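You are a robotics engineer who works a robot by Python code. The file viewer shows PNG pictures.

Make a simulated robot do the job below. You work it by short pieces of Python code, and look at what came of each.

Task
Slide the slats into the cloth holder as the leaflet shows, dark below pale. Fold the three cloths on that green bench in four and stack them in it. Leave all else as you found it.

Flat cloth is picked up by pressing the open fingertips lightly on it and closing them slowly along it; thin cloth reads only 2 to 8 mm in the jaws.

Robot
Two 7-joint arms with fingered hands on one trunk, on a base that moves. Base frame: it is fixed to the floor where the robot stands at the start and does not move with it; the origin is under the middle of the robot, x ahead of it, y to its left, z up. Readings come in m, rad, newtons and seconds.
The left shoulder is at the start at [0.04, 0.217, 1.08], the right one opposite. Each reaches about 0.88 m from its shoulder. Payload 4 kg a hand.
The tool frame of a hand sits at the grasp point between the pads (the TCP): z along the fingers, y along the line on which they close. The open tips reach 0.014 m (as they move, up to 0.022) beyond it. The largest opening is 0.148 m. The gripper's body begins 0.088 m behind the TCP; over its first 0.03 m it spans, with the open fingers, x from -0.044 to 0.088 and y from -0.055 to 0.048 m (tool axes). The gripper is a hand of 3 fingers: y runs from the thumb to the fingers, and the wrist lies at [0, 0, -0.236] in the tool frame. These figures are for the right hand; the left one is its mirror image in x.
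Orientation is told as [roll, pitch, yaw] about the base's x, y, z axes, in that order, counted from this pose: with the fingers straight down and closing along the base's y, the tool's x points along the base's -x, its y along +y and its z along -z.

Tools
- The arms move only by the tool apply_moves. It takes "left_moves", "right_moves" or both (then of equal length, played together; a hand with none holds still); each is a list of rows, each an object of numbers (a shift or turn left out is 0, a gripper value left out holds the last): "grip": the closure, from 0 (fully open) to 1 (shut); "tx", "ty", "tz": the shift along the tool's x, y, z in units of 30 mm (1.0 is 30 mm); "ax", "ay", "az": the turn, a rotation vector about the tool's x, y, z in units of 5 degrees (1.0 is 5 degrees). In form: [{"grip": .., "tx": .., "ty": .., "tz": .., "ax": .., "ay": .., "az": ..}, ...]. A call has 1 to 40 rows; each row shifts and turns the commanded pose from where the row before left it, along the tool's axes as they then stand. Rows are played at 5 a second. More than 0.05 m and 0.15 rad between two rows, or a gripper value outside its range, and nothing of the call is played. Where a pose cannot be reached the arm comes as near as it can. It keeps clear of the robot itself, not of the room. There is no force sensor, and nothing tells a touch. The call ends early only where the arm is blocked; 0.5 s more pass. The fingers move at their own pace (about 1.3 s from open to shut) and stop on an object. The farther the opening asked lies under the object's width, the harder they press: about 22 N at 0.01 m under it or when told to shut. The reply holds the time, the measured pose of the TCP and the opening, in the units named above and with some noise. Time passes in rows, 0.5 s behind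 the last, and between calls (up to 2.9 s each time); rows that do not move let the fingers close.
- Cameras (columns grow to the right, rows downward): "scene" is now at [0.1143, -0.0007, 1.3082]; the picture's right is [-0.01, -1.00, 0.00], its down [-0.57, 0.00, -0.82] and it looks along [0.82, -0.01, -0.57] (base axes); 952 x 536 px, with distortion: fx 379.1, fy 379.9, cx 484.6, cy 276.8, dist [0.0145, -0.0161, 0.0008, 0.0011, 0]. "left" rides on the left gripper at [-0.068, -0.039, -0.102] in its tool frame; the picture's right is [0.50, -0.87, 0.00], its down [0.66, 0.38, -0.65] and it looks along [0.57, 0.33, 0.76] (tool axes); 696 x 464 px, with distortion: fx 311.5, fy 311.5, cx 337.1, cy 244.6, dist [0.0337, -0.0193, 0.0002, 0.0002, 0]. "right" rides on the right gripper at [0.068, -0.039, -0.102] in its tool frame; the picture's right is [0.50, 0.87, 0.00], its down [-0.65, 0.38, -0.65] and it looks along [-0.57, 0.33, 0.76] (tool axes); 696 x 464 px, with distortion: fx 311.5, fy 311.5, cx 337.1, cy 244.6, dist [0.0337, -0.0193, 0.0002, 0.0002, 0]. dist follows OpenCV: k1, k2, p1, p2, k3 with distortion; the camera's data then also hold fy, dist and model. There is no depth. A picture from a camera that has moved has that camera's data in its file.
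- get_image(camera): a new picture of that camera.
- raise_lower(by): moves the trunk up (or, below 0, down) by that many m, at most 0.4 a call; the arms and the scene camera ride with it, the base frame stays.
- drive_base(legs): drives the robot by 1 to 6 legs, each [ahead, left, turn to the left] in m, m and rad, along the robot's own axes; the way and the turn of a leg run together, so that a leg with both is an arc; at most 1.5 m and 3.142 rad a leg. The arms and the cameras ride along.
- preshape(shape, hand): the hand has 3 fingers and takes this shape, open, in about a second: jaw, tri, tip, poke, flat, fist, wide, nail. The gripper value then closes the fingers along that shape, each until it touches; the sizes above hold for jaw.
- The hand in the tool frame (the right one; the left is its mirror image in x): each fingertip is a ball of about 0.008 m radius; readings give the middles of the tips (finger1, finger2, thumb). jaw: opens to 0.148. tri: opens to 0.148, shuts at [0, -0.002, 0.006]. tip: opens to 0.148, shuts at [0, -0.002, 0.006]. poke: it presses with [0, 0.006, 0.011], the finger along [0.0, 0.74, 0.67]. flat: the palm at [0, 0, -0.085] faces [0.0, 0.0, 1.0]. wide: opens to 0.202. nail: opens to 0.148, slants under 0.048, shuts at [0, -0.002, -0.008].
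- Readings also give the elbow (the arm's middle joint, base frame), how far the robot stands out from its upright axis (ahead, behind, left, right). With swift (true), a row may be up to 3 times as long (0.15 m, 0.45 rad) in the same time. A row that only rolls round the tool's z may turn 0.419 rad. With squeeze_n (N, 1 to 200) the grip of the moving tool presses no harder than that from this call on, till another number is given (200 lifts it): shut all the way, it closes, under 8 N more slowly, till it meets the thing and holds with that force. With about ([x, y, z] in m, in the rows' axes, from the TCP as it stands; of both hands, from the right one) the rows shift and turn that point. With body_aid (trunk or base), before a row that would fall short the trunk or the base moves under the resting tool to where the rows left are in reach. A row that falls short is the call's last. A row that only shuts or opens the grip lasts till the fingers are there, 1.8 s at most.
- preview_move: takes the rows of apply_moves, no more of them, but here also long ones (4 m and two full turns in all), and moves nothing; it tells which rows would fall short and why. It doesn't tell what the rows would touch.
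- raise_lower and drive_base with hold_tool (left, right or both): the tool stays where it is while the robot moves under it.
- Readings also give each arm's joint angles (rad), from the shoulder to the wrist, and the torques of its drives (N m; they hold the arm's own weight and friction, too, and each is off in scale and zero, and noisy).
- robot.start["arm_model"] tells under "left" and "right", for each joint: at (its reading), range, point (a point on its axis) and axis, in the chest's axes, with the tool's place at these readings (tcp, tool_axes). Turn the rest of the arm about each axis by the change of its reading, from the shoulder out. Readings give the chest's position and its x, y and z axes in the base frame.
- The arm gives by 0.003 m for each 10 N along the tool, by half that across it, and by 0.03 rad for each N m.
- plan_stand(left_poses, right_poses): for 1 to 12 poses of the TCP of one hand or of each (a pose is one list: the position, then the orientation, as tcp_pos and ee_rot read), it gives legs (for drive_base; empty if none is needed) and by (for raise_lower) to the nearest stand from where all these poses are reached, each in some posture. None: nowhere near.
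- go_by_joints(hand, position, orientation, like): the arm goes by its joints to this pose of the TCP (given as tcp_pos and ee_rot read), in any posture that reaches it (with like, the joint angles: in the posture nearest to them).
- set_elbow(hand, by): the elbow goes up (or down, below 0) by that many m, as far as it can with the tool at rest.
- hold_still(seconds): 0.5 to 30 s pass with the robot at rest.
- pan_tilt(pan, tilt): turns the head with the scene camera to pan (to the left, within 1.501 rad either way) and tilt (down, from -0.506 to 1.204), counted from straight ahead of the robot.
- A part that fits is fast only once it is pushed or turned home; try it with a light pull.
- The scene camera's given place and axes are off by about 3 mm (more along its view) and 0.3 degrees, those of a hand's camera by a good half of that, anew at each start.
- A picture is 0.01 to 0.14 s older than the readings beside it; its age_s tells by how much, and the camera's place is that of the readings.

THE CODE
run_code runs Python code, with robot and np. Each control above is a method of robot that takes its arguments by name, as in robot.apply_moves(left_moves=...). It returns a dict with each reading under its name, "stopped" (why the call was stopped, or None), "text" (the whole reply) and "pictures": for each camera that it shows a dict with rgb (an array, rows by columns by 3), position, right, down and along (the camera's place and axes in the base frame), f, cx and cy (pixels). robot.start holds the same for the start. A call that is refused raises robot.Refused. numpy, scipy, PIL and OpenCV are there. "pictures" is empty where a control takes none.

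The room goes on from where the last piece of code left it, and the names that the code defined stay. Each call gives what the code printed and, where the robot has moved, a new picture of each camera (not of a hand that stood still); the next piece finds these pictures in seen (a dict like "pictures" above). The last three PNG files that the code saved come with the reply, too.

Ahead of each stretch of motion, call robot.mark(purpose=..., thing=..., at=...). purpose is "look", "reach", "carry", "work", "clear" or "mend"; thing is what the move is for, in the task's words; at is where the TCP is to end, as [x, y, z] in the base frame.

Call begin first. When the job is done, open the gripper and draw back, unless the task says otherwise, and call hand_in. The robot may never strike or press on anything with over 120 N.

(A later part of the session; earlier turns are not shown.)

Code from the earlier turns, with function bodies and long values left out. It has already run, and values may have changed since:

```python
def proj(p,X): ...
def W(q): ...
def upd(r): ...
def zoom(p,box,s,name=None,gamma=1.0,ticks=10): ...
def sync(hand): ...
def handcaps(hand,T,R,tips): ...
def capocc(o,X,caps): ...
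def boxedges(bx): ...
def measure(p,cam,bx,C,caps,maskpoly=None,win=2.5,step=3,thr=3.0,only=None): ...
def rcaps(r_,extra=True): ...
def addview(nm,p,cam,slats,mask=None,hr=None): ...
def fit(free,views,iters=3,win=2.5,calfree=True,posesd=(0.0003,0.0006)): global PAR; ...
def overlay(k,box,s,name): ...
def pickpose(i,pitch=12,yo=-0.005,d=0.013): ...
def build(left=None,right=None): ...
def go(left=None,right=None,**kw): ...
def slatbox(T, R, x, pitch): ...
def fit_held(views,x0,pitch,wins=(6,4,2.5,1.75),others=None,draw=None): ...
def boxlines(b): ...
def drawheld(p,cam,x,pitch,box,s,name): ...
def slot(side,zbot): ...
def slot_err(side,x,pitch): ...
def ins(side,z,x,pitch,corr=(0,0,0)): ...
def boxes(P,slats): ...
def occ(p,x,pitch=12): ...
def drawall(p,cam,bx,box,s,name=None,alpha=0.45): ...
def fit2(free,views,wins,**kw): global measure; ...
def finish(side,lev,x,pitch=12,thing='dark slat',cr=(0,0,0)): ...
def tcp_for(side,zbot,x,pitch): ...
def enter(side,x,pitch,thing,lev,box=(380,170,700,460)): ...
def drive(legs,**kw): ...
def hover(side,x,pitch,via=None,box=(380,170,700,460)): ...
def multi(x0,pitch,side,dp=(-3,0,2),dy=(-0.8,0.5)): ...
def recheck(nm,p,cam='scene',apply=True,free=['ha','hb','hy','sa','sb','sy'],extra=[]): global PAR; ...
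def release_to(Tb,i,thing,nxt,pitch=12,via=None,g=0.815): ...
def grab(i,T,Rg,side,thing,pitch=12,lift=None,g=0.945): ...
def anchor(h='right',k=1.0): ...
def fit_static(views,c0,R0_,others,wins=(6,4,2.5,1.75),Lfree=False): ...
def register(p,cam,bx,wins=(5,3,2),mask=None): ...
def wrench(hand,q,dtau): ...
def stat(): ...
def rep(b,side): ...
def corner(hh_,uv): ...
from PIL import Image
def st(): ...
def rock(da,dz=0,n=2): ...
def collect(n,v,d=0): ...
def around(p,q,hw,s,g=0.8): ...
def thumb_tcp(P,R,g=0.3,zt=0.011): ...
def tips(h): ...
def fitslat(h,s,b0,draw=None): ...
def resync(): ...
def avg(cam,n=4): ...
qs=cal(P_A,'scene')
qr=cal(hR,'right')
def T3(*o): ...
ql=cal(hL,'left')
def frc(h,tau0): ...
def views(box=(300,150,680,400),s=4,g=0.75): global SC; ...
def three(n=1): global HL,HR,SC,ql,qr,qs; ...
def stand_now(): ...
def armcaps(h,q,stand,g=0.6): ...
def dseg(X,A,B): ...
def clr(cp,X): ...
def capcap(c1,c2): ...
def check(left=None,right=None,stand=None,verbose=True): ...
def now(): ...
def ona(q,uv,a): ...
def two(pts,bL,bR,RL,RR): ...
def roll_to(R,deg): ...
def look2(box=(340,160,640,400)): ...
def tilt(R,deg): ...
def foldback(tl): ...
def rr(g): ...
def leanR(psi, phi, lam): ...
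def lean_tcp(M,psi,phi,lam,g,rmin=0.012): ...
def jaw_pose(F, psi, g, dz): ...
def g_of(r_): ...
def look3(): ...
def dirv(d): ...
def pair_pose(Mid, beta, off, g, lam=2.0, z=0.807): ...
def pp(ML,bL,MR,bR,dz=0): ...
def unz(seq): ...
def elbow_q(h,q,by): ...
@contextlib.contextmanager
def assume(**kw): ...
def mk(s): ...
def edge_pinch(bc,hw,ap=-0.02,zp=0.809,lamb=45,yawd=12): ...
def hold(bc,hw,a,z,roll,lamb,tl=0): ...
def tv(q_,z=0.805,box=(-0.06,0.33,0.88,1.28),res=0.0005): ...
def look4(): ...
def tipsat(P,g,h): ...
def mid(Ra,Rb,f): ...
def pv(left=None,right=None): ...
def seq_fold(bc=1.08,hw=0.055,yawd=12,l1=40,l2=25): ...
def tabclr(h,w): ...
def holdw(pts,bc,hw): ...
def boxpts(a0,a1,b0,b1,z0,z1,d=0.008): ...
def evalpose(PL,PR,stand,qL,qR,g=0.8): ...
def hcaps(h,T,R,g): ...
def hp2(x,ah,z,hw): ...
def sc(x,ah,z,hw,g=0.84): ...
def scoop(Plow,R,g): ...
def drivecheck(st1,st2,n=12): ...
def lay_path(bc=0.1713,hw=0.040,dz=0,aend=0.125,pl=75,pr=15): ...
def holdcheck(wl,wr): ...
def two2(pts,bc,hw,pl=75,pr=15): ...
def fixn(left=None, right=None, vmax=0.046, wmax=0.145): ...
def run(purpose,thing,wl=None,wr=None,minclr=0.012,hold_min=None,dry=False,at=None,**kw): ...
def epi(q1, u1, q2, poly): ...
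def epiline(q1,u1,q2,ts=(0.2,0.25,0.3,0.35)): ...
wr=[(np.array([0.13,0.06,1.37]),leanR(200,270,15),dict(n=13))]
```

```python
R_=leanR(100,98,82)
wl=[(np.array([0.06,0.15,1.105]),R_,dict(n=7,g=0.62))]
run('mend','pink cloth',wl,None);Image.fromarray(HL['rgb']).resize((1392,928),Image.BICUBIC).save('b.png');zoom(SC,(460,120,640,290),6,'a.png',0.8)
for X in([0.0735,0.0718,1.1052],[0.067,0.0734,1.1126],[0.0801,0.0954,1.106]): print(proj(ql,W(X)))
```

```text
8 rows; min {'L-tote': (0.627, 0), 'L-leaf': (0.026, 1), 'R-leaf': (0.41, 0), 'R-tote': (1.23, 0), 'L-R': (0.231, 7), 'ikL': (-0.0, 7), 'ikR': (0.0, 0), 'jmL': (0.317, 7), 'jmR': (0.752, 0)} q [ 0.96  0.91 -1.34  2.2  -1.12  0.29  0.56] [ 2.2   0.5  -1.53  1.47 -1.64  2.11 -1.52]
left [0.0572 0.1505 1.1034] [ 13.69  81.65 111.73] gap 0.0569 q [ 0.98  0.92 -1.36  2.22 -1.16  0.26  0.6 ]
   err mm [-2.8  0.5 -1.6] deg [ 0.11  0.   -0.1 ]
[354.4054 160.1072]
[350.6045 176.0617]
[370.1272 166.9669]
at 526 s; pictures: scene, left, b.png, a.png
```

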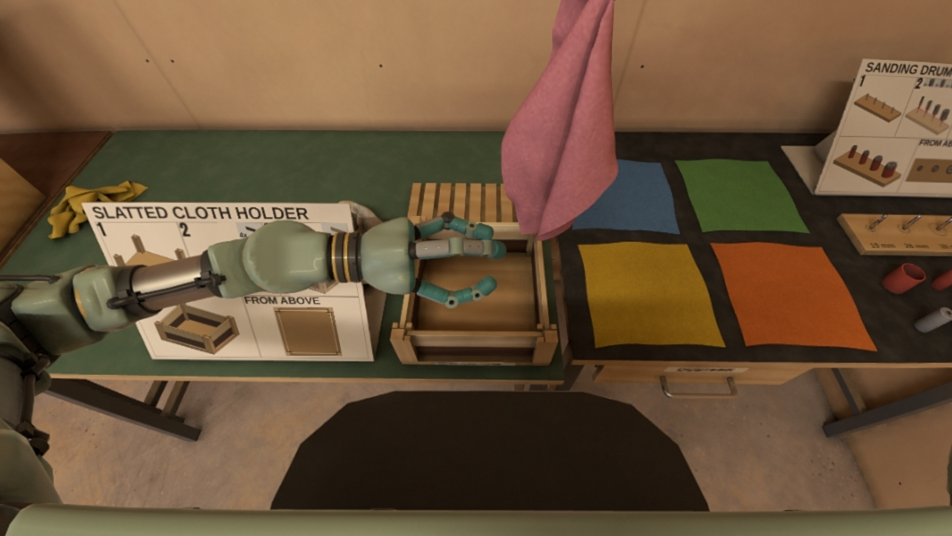

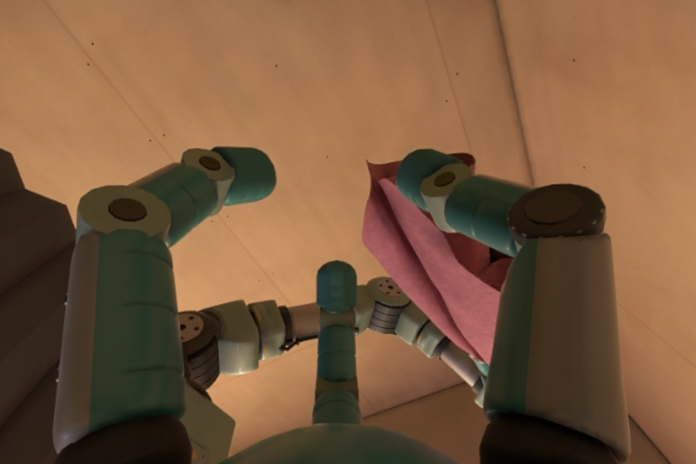

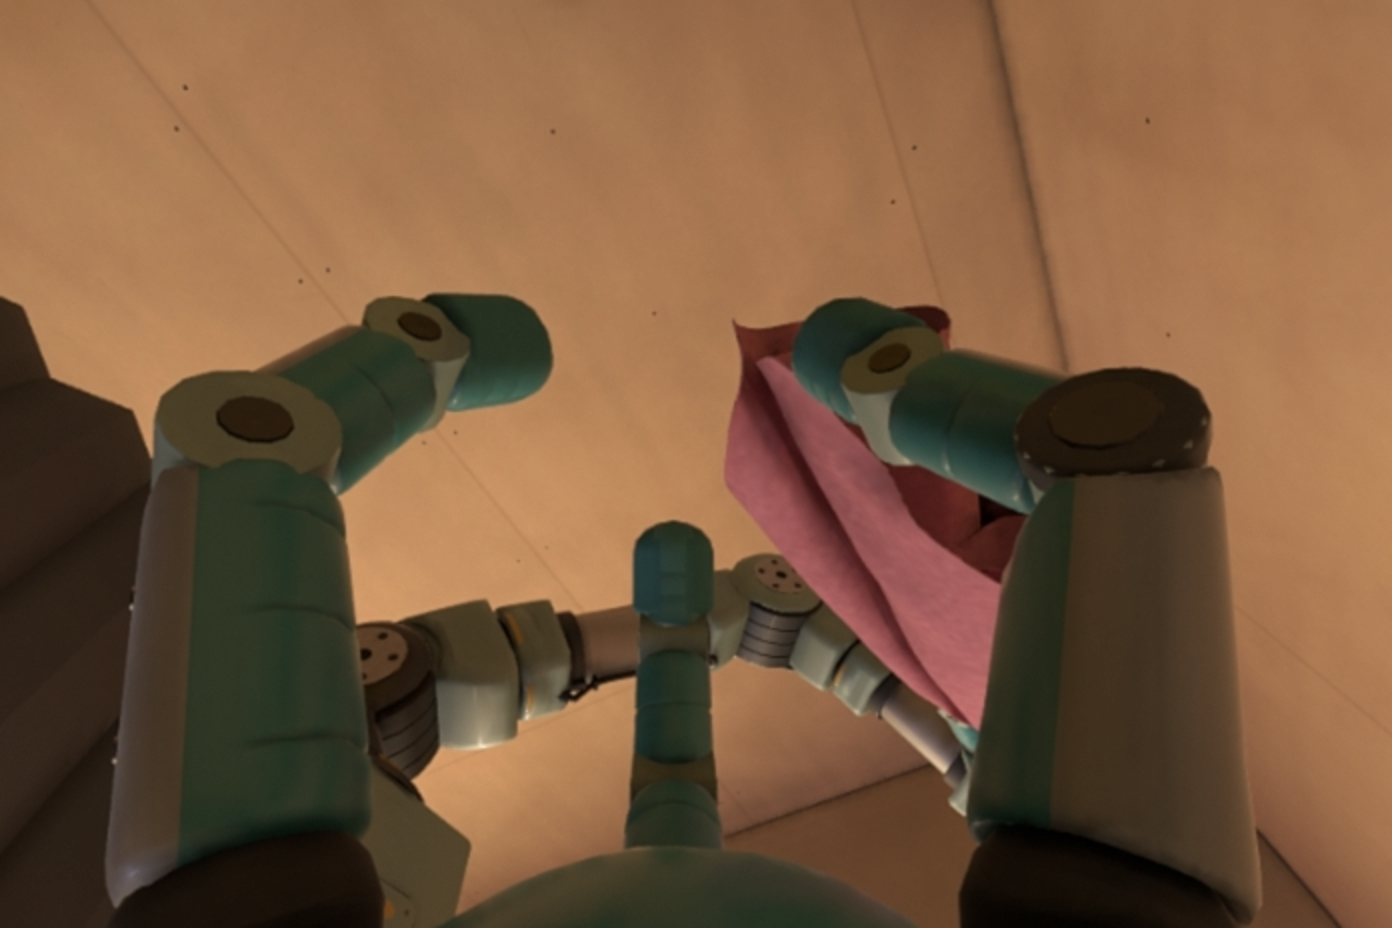

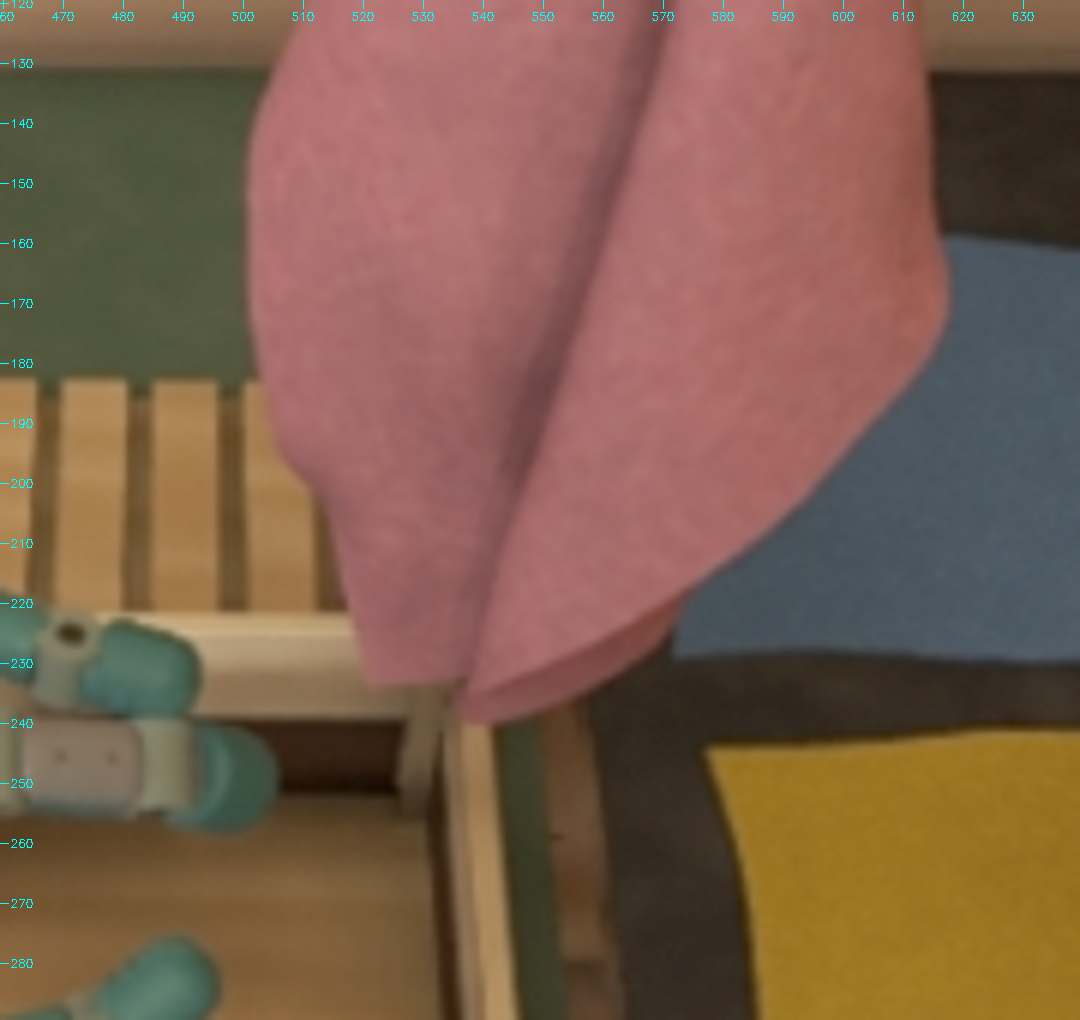

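```python
upd(robot.hold_still(seconds=1.5));three(2)
zoom(HL,(340,130,520,330),5,'b.png',0.7);zoom(SC,(490,170,620,260),9,'a.png',0.7)
print(T3((qs,(536,238.5)),(ql,(367,160))),T3((qs,(521.5,233.5)),(ql,(379,179))))
```

```text
(array([0.0817, 0.0863, 1.1057]), [array([0.1, 0.8]), array([1.8, 0.4])]) (array([0.0832, 0.1052, 1.1125]), [array([0.3, 1.2]), array([2.9, 0.7])])
at 527 s; pictures: scene, b.png, a.png
```

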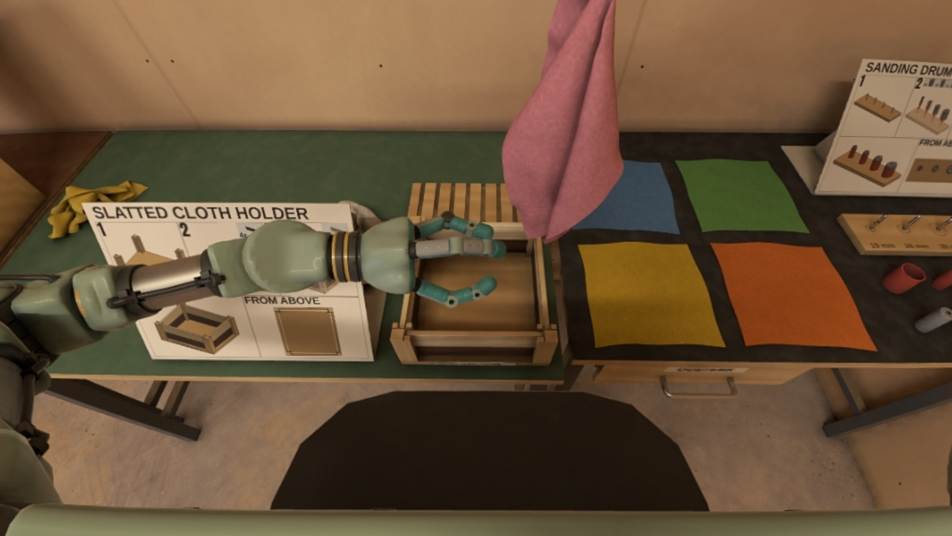

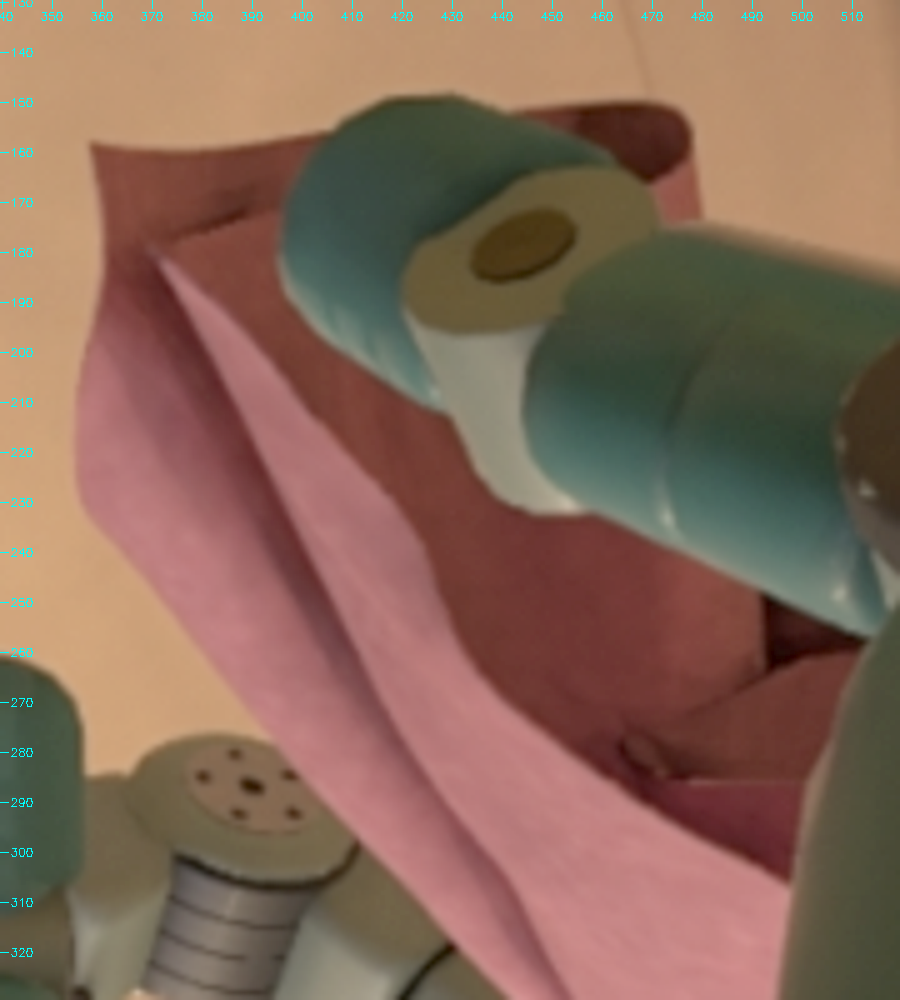

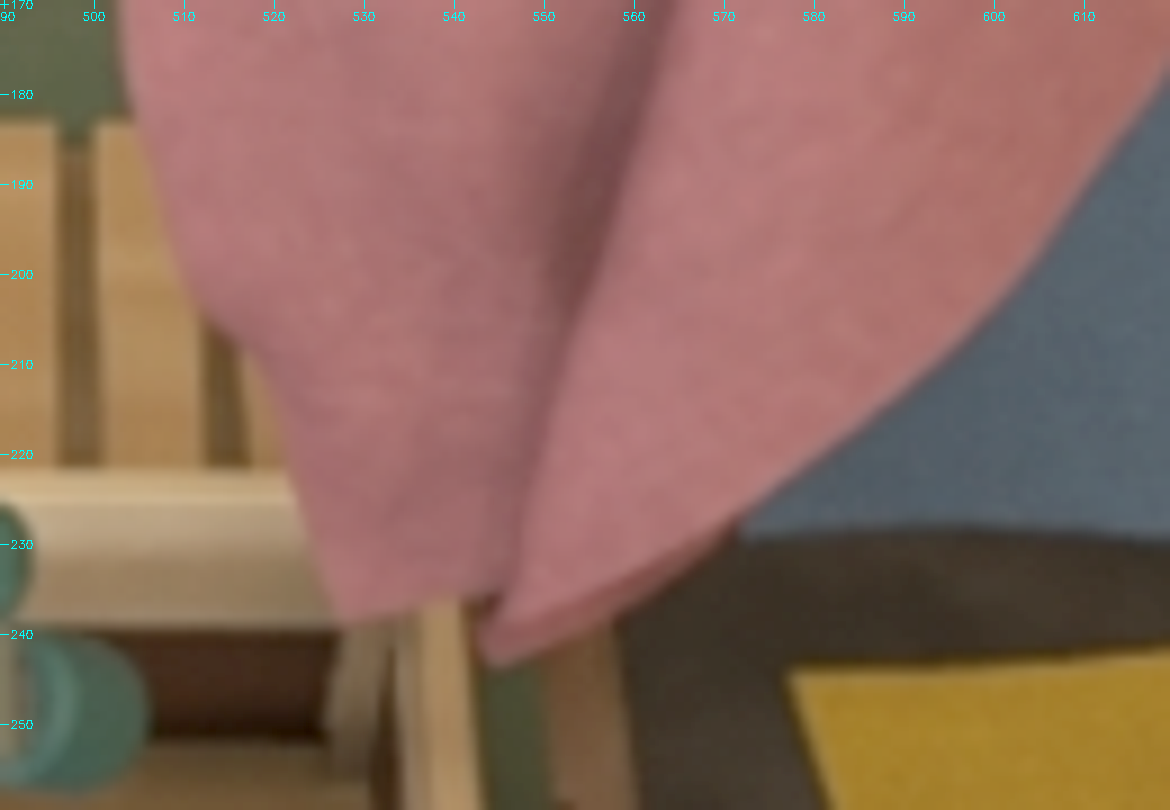

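```python
print(T3((qs,(528,239)),(ql,(371,180))),T3((qs,(544,243)),(ql,(358,158))))
edgeL=[(528,239),(523,224),(518,209),(512,203),(506,185),(503,165),(503,145)]
for u in[(385,193),(400,210),(422,235),(435,263)]: print('C side edge',epi(ql,u,qs,edgeL))
epiline(ql,(392,172),qs,(0.16,0.17,0.18,0.19))
```

```text
(array([0.0775, 0.0977, 1.1122]), [array([-0.1, -0.5]), array([-1.2, -0.3])]) (array([0.0767, 0.0764, 1.1044]), [array([0. , 0.1]), array([0.1, 0. ])])
C side edge (array([0.0818, 0.1017, 1.1217]), np.float64(0.1))
C side edge (array([0.0851, 0.1058, 1.1333]), np.float64(0.2))
C side edge (array([0.0901, 0.1121, 1.1505]), np.float64(0.1))
C side edge (array([0.0896, 0.1214, 1.165 ]), np.float64(0.1))
   (392, 172) 0.16 [0.089 0.116 1.107] [513.2 233.9]
   (392, 172) 0.17 [0.09  0.106 1.111] [520.6 231.8]
   (392, 172) 0.18 [0.09  0.097 1.114] [528.2 229.7]
   (392, 172) 0.19 [0.091 0.088 1.118] [535.7 227.5]
at 527 s; pictures: none, as the robot has not moved
```

```python
R_=leanR(95,95,82);C_=np.array([0.0845,0.0945,1.126]);T_=C_-0.006*R_[:,2]+[0.0025,-0.0005,0.0015]
print(tipsat((T_,R_),0.66,'left').round(3))
wl=[(T_-0.025*R_[:,2],R_,dict(n=2,g=0.66)),(T_,R_,dict(n=2)),(None,None,dict(n=4,g=1)),(None,None,dict(n=2))]
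run('mend','pink cloth',wl,None);zoom(SC,(460,120,640,290),6,'a.png',0.8);
```

```text
[[0.071 0.089 1.156]
 [0.07  0.097 1.099]
 [0.12  0.097 1.128]]
10 rows; min {'L-tote': (0.644, 0), 'L-leaf': (0.085, 3), 'R-leaf': (0.41, 0), 'R-tote': (1.23, 0), 'L-R': (0.184, 3), 'ikL': (-0.0, 0), 'ikR': (0.0, 0), 'jmL': (0.358, 0), 'jmR': (0.752, 0)} q [ 1.1   0.75 -1.39  2.09 -1.18  0.31  0.65] [ 2.2   0.5  -1.53  1.47 -1.64  2.11 -1.52]
left [0.0837 0.1021 1.1276] [ 0.3  82.39 95.3 ] gap 0.0111 q [ 1.12  0.77 -1.42  2.12 -1.19  0.27  0.68]
   err mm [-2.8  2.1 -0.7] deg [-0.39  0.01  0.01]
at 535 s; pictures: scene, left, a.png
```

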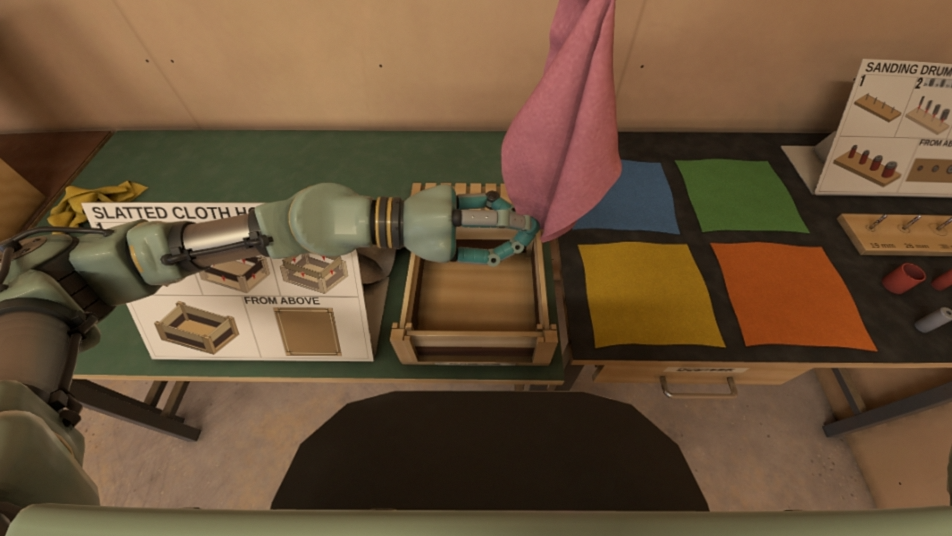

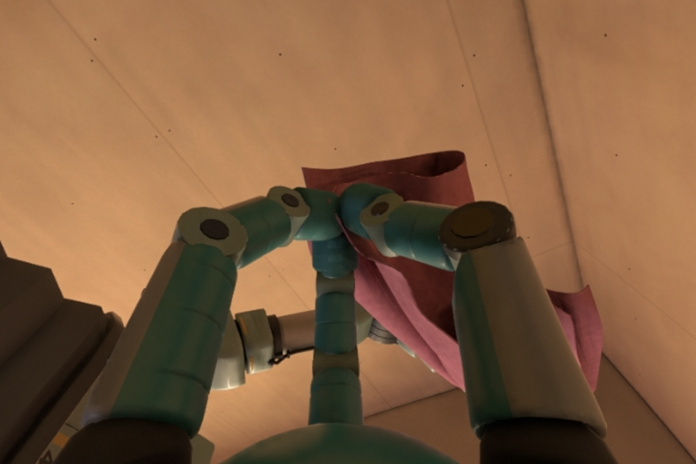

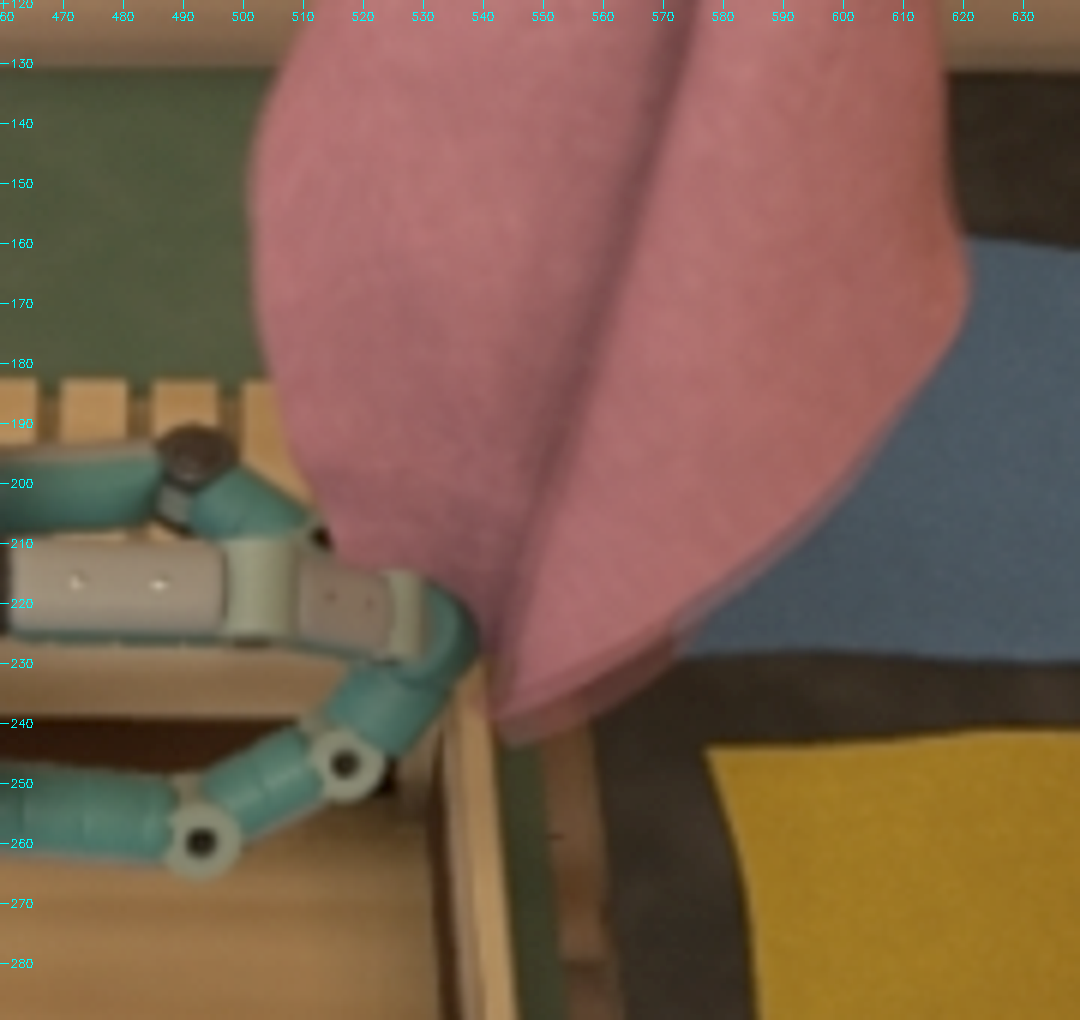

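```python
wl=[(np.array([0.07,0.16,1.24]),leanR(92,92,55),dict(n=6)),(np.array([0.05,0.19,1.33]),leanR(90,90,35),dict(n=5)),(None,None,dict(n=3)),(None,None,dict(n=8))]
wr=[(np.array([0.11,0.02,1.30]),leanR(160,270,25),dict(n=6)),(np.array([0.08,0.05,1.16]),leanR(125,270,35),dict(n=5)),(None,None,dict(n=3,g=0.66)),(np.array([0.04,-0.04,1.17]),leanR(85,270,45),dict(n=6))]
run('mend','pink cloth',wl,wr,at=[0.05,0.19,1.33])
```

```text
22 rows; min {'L-tote': (0.67, 0), 'L-leaf': (0.111, 0), 'R-leaf': (0.295, 13), 'R-tote': (1.222, 13), 'L-R': (0.106, 6), 'ikL': (-0.0, 1), 'ikR': (-0.0, 11), 'jmL': (0.332, 3), 'jmR': (0.325, 21)} q [ 2.2   0.7  -1.62  1.94 -1.17  1.36  0.85] [ 1.45  1.26 -1.25  2.19 -1.38  1.34  0.6 ]
left [0.048  0.1909 1.3295] [-0.05 35.29 90.22] gap 0.0111 q [ 2.22  0.72 -1.61  1.96 -1.17  1.35  0.87]
   err mm [-2.   0.9 -0.5] deg [-0.29 -0.04  0.25]
right [ 0.0405 -0.0415  1.1696] [  5.02 -44.7   83.07] gap 0.0493 q [ 1.44  1.26 -1.22  2.2  -1.38  1.35  0.6 ]
   err mm [ 0.5 -1.5 -0.4] deg [-0.08  0.03  0.15]
at 545 s; pictures: scene, right, left
```

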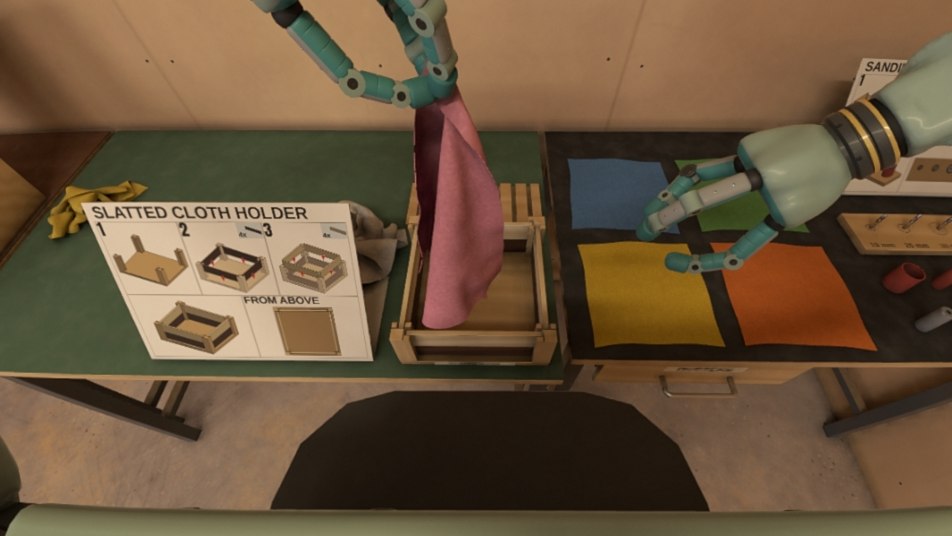

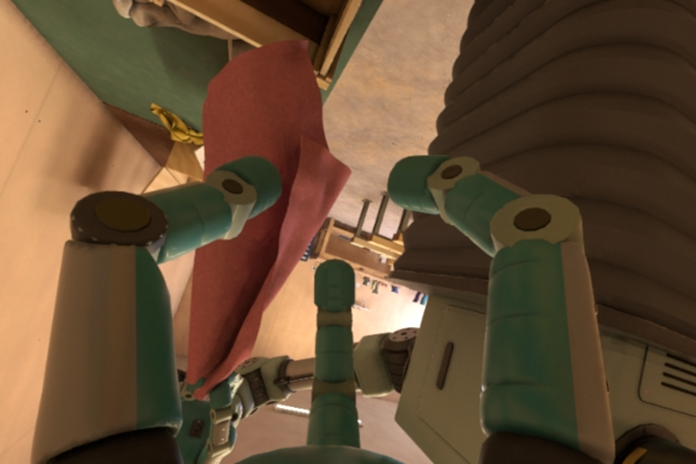

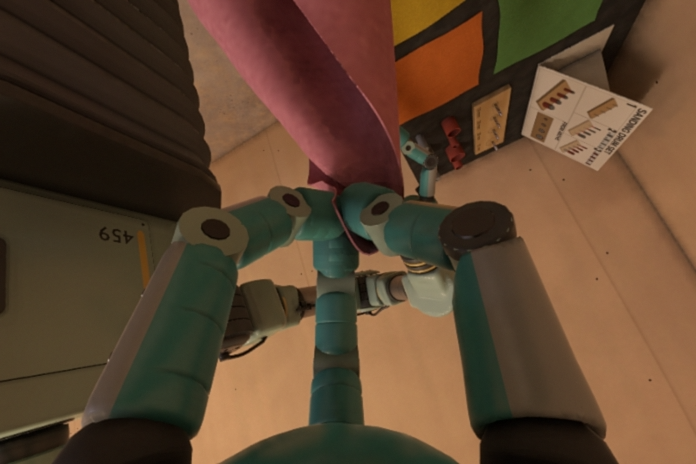

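```python
upd(robot.hold_still(seconds=1.5));three(1)
zoom(SC,(380,80,560,350),4,'a.png',0.7);zoom(HR,(160,20,400,410),2.8,'b.png',0.7);
```

```text
at 546 s; pictures: scene, a.png, b.png
```

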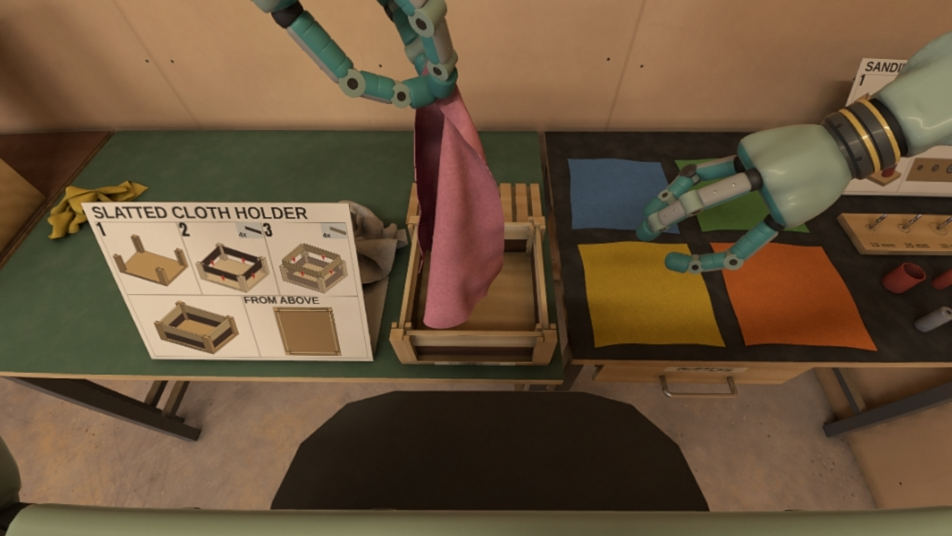

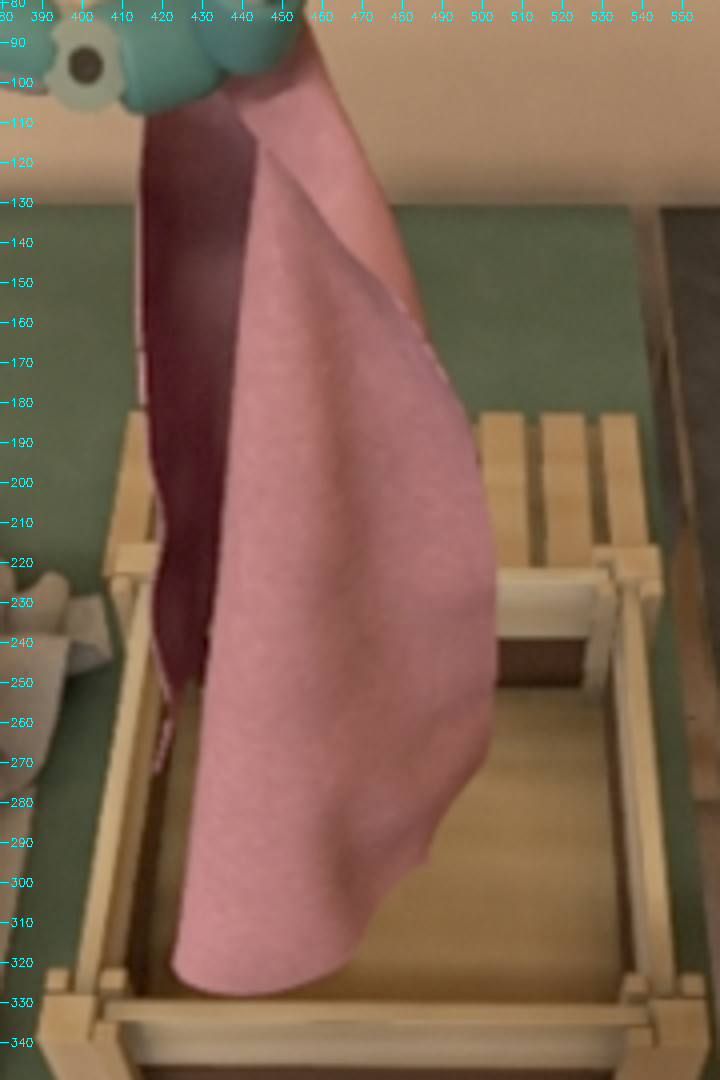

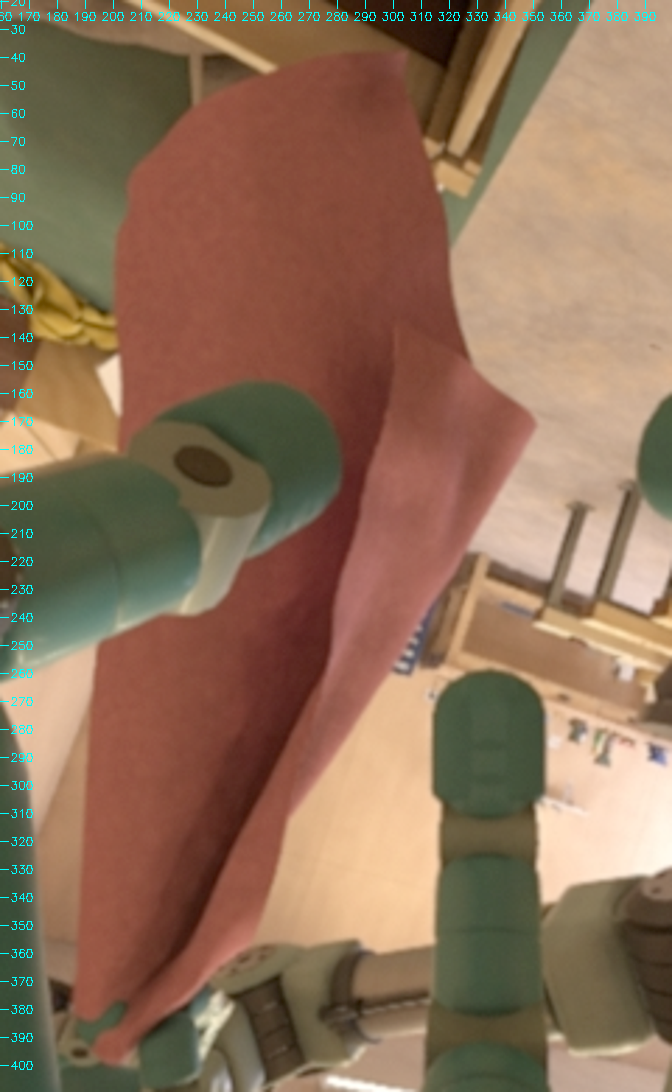

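```python
cB,e=T3((qs,(486.5,295)),(qr,(301,133)));print(cB,e)
edge=[(486.5,295),(492,280),(502,263),(503.5,235),(500,200),(492,175)]
for u in[(299,160),(292,190),(285,220),(279,248)]: print('side',epi(qr,u,qs,edge))
bot=[(486.5,295),(477,302),(466,320),(450,327),(430,327),(423,320)]
for u in[(313,141),(326,149),(340,161),(351,171)]: print('bottom',epi(qr,u,qs,bot))
```

```text
[0.0439 0.151  1.0485] [array([-2.1, -8.1]), array([10.7, -2.2])]
side (array([0.0481, 0.1315, 1.0893]), np.float64(0.1))
side (array([0.0454, 0.1291, 1.1197]), np.float64(0.1))
side (array([0.0425, 0.1293, 1.1489]), np.float64(0.0))
side (array([0.0391, 0.1309, 1.1754]), np.float64(0.4))
bottom (array([0.0392, 0.1518, 1.0576]), np.float64(9.3))
bottom (array([0.0243, 0.1481, 1.0612]), np.float64(0.6))
bottom (array([-0.0098,  0.223 ,  1.0373]), np.float64(0.2))
bottom (array([-0.0203,  0.1928,  1.0552]), np.float64(0.2))
at 546 s; pictures: none, as the robot has not moved
```

```python
cB,e=T3((qs,(501.5,265)),(qr,(301,133)));print(cB,e);print(T3((qs,(486.5,295)),(qr,(304,38))))
epiline(qr,(301,133),qs,(0.24,0.26,0.28,0.3,0.32))
zoom(SC,(440,220,530,335),9,'a.png',0.9);zoom(HR,(270,110,370,260),7,'b.png',0.9);
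```

```text
[0.0593 0.1269 1.0694] [array([1.1, 3.9]), array([-5.5,  1.5])]
(array([0.0819, 0.1484, 0.9636]), [array([0.1, 0.2]), array([-0.4,  0.1])])
   (301, 133) 0.24 [0.059 0.057 1.096] [558.6 257.7]
   (301, 133) 0.26 [0.058 0.075 1.088] [543.3 261.9]
   (301, 133) 0.28 [0.057 0.094 1.08 ] [528.5 266. ]
   (301, 133) 0.3 [0.056 0.112 1.072] [514.1 270. ]
   (301, 133) 0.32 [0.055 0.13  1.064] [500.  273.9]
at 546 s; pictures: a.png, b.png
```

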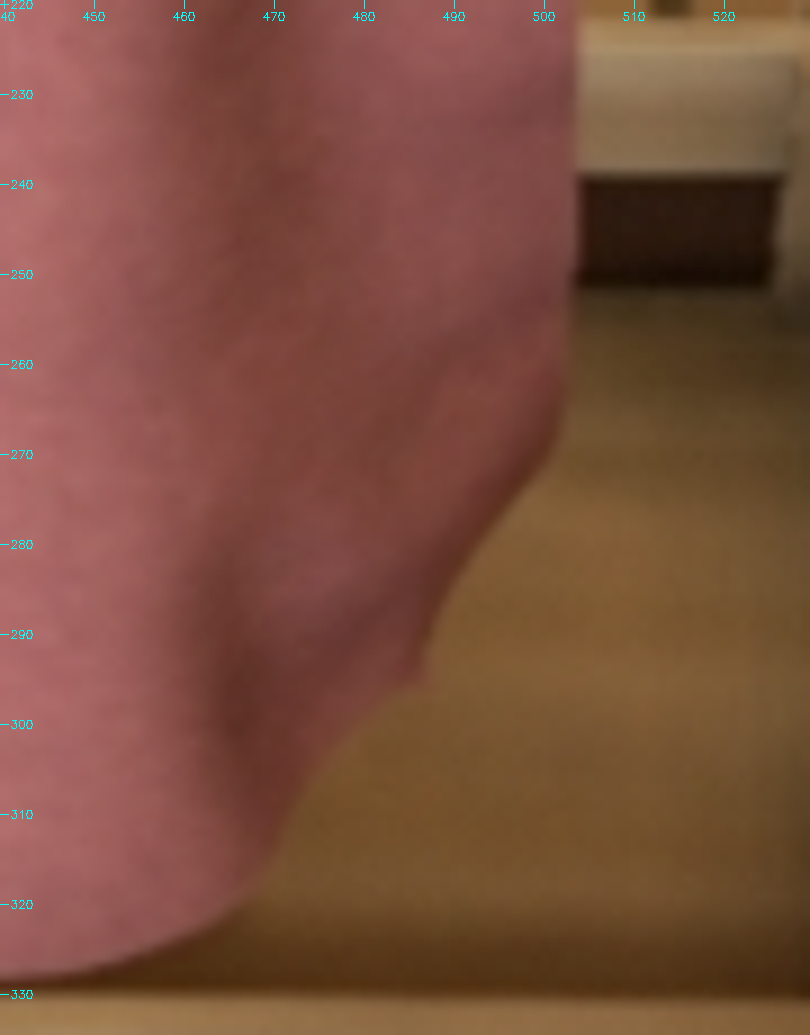

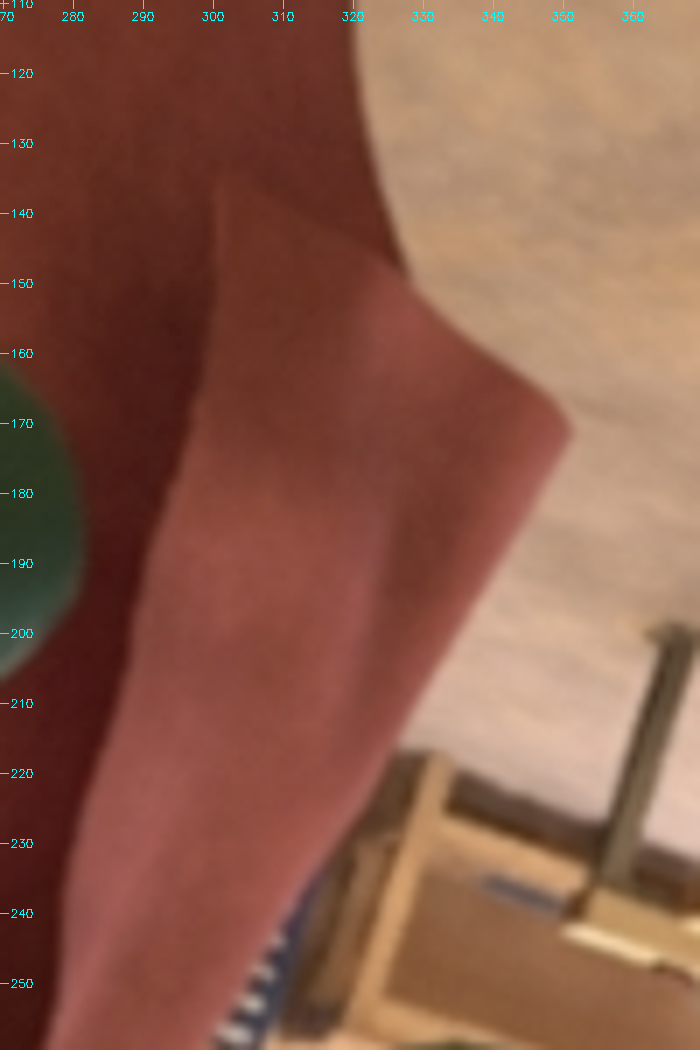

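```python
wl=[(np.array([0.075,0.19,1.33]),leanR(42,72,28),dict(n=8))]
R_=leanR(90,272,66)
wr=[(np.array([0.04,0.06,1.10]),R_,dict(n=8,g=0.66))]
run('mend','pink cloth',wl,wr);upd(robot.hold_still(seconds=1.0));three(1)
zoom(SC,(400,160,600,360),5,'a.png',0.8);zoom(HR,(200,20,460,300),4,'b.png',0.8);
```

```text
8 rows; min {'L-tote': (0.819, 0), 'L-leaf': (0.292, 7), 'R-leaf': (0.292, 7), 'R-tote': (1.21, 7), 'L-R': (0.197, 5), 'ikL': (-0.0, 0), 'ikR': (-0.0, 7), 'jmL': (0.613, 0), 'jmR': (0.296, 3)} q [ 2.15  0.55 -1.6   1.67 -1.24  1.71 -0.2 ] [ 1.05  1.1  -1.24  2.19 -1.21  0.8   0.45]
left [0.0718 0.1915 1.3289] [-14.71  23.93  38.89] gap 0.011 q [ 2.16  0.57 -1.59  1.71 -1.24  1.69 -0.16]
   err mm [-3.2  1.5 -1.1] deg [0.16 0.06 0.  ]
right [0.0393 0.06   1.1008] [  3.97 -66.1   87.72] gap 0.0493 q [ 1.08  1.11 -1.28  2.21 -1.18  0.77  0.44]
   err mm [-0.7  0.   0.8] deg [ 0.17 -0.21  0.16]
at 553 s; pictures: scene, right, left, a.png, b.png
```

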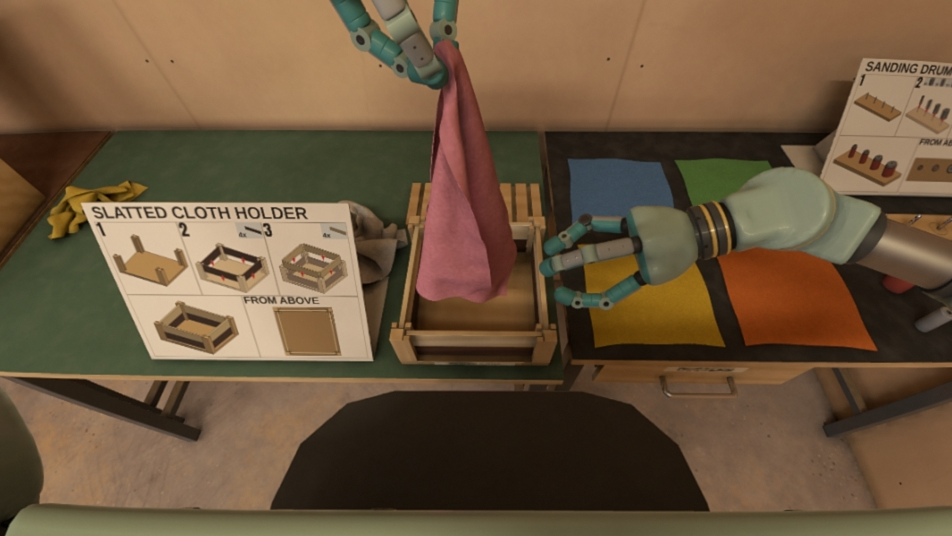

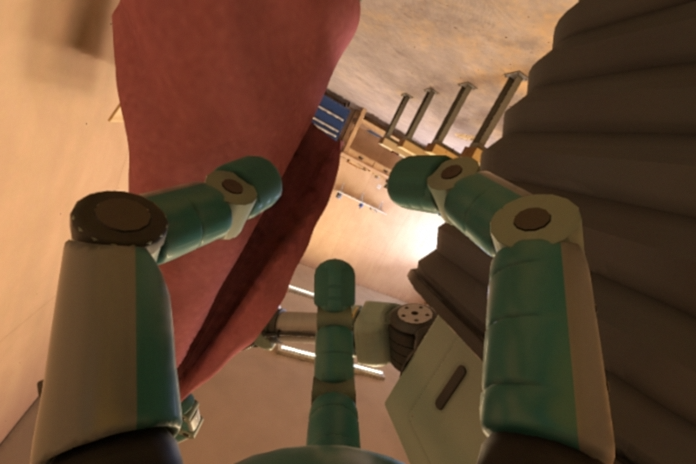

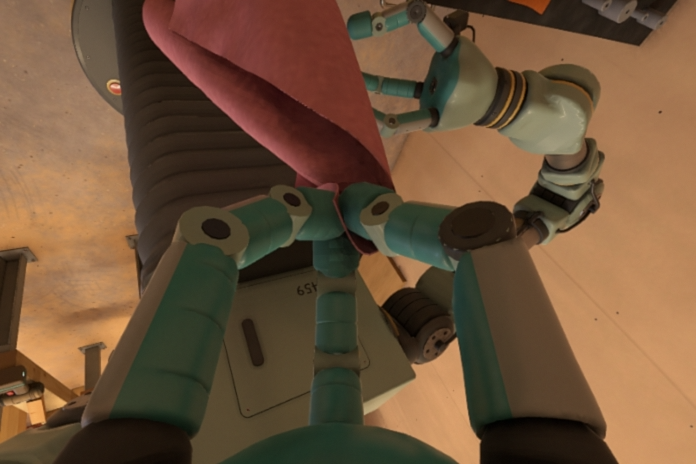

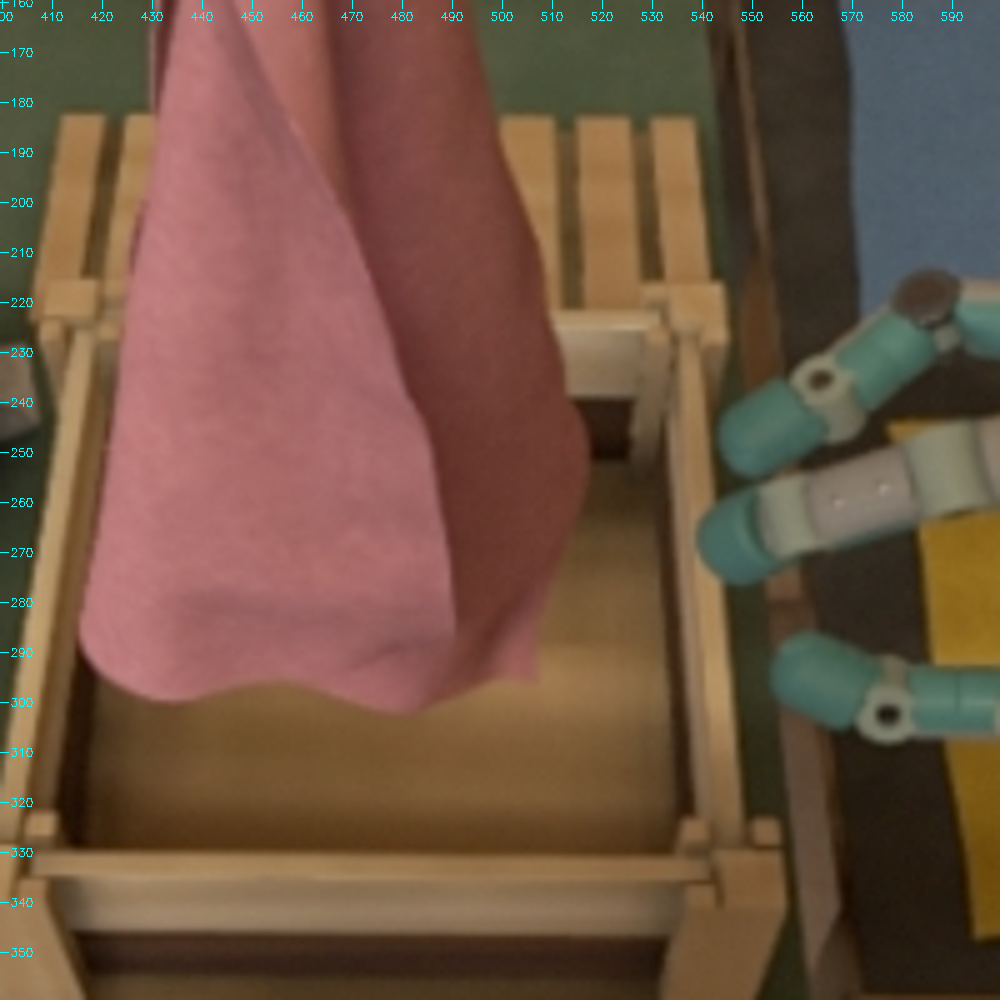

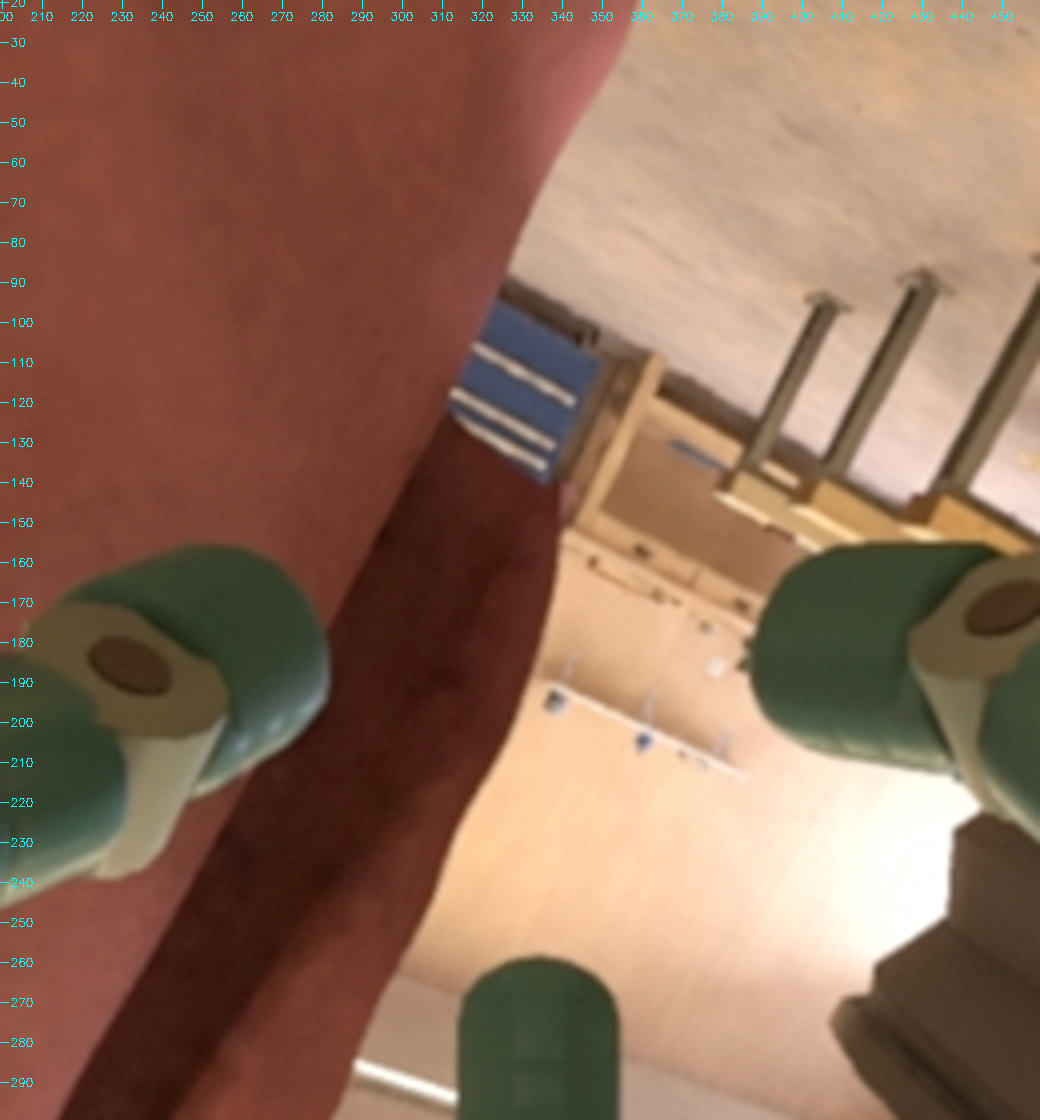

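```python
print(T3((qs,(491,289)),(qr,(339,141))));epiline(qr,(339,141),qs,(0.19,0.21,0.22,0.23,0.25))
edge=[(491,292),(490.5,280),(488,262),(484,243),(476,220),(468,200)]
for u in[(339,160),(335,180),(327,202),(313,230)]: print('side',epi(qr,u,qs,edge))
epiline(qr,(312,124),qs,(0.22,0.24,0.26,0.28))
zoom(SC,(455,255,520,315),14,'a.png',1.0);
```

```text
(array([0.033 , 0.1424, 1.063 ]), [array([-0.2, -0.8]), array([ 1.7, -0.2])])
   (339, 141) 0.19 [0.038 0.126 1.065] [503.3 284.7]
   (339, 141) 0.21 [0.033 0.145 1.063] [488.4 287.9]
   (339, 141) 0.22 [0.031 0.155 1.063] [481.  289.5]
   (339, 141) 0.23 [0.029 0.165 1.062] [473.5 291.1]
   (339, 141) 0.25 [0.024 0.184 1.061] [458.4 294.4]
side (array([0.0288, 0.1424, 1.0739]), np.float64(0.1))
side (array([0.0254, 0.1429, 1.0864]), np.float64(0.1))
side (array([0.0236, 0.1437, 1.1018]), np.float64(0.2))
side (array([0.0236, 0.1452, 1.1236]), np.float64(0.3))
   (312, 124) 0.22 [0.051 0.159 1.061] [478.7 277.2]
   (312, 124) 0.24 [0.049 0.178 1.06 ] [463.9 279.3]
   (312, 124) 0.26 [0.046 0.198 1.058] [449.1 281.3]
   (312, 124) 0.28 [0.044 0.218 1.057] [434.3 283.4]
at 553 s; pictures: a.png
```

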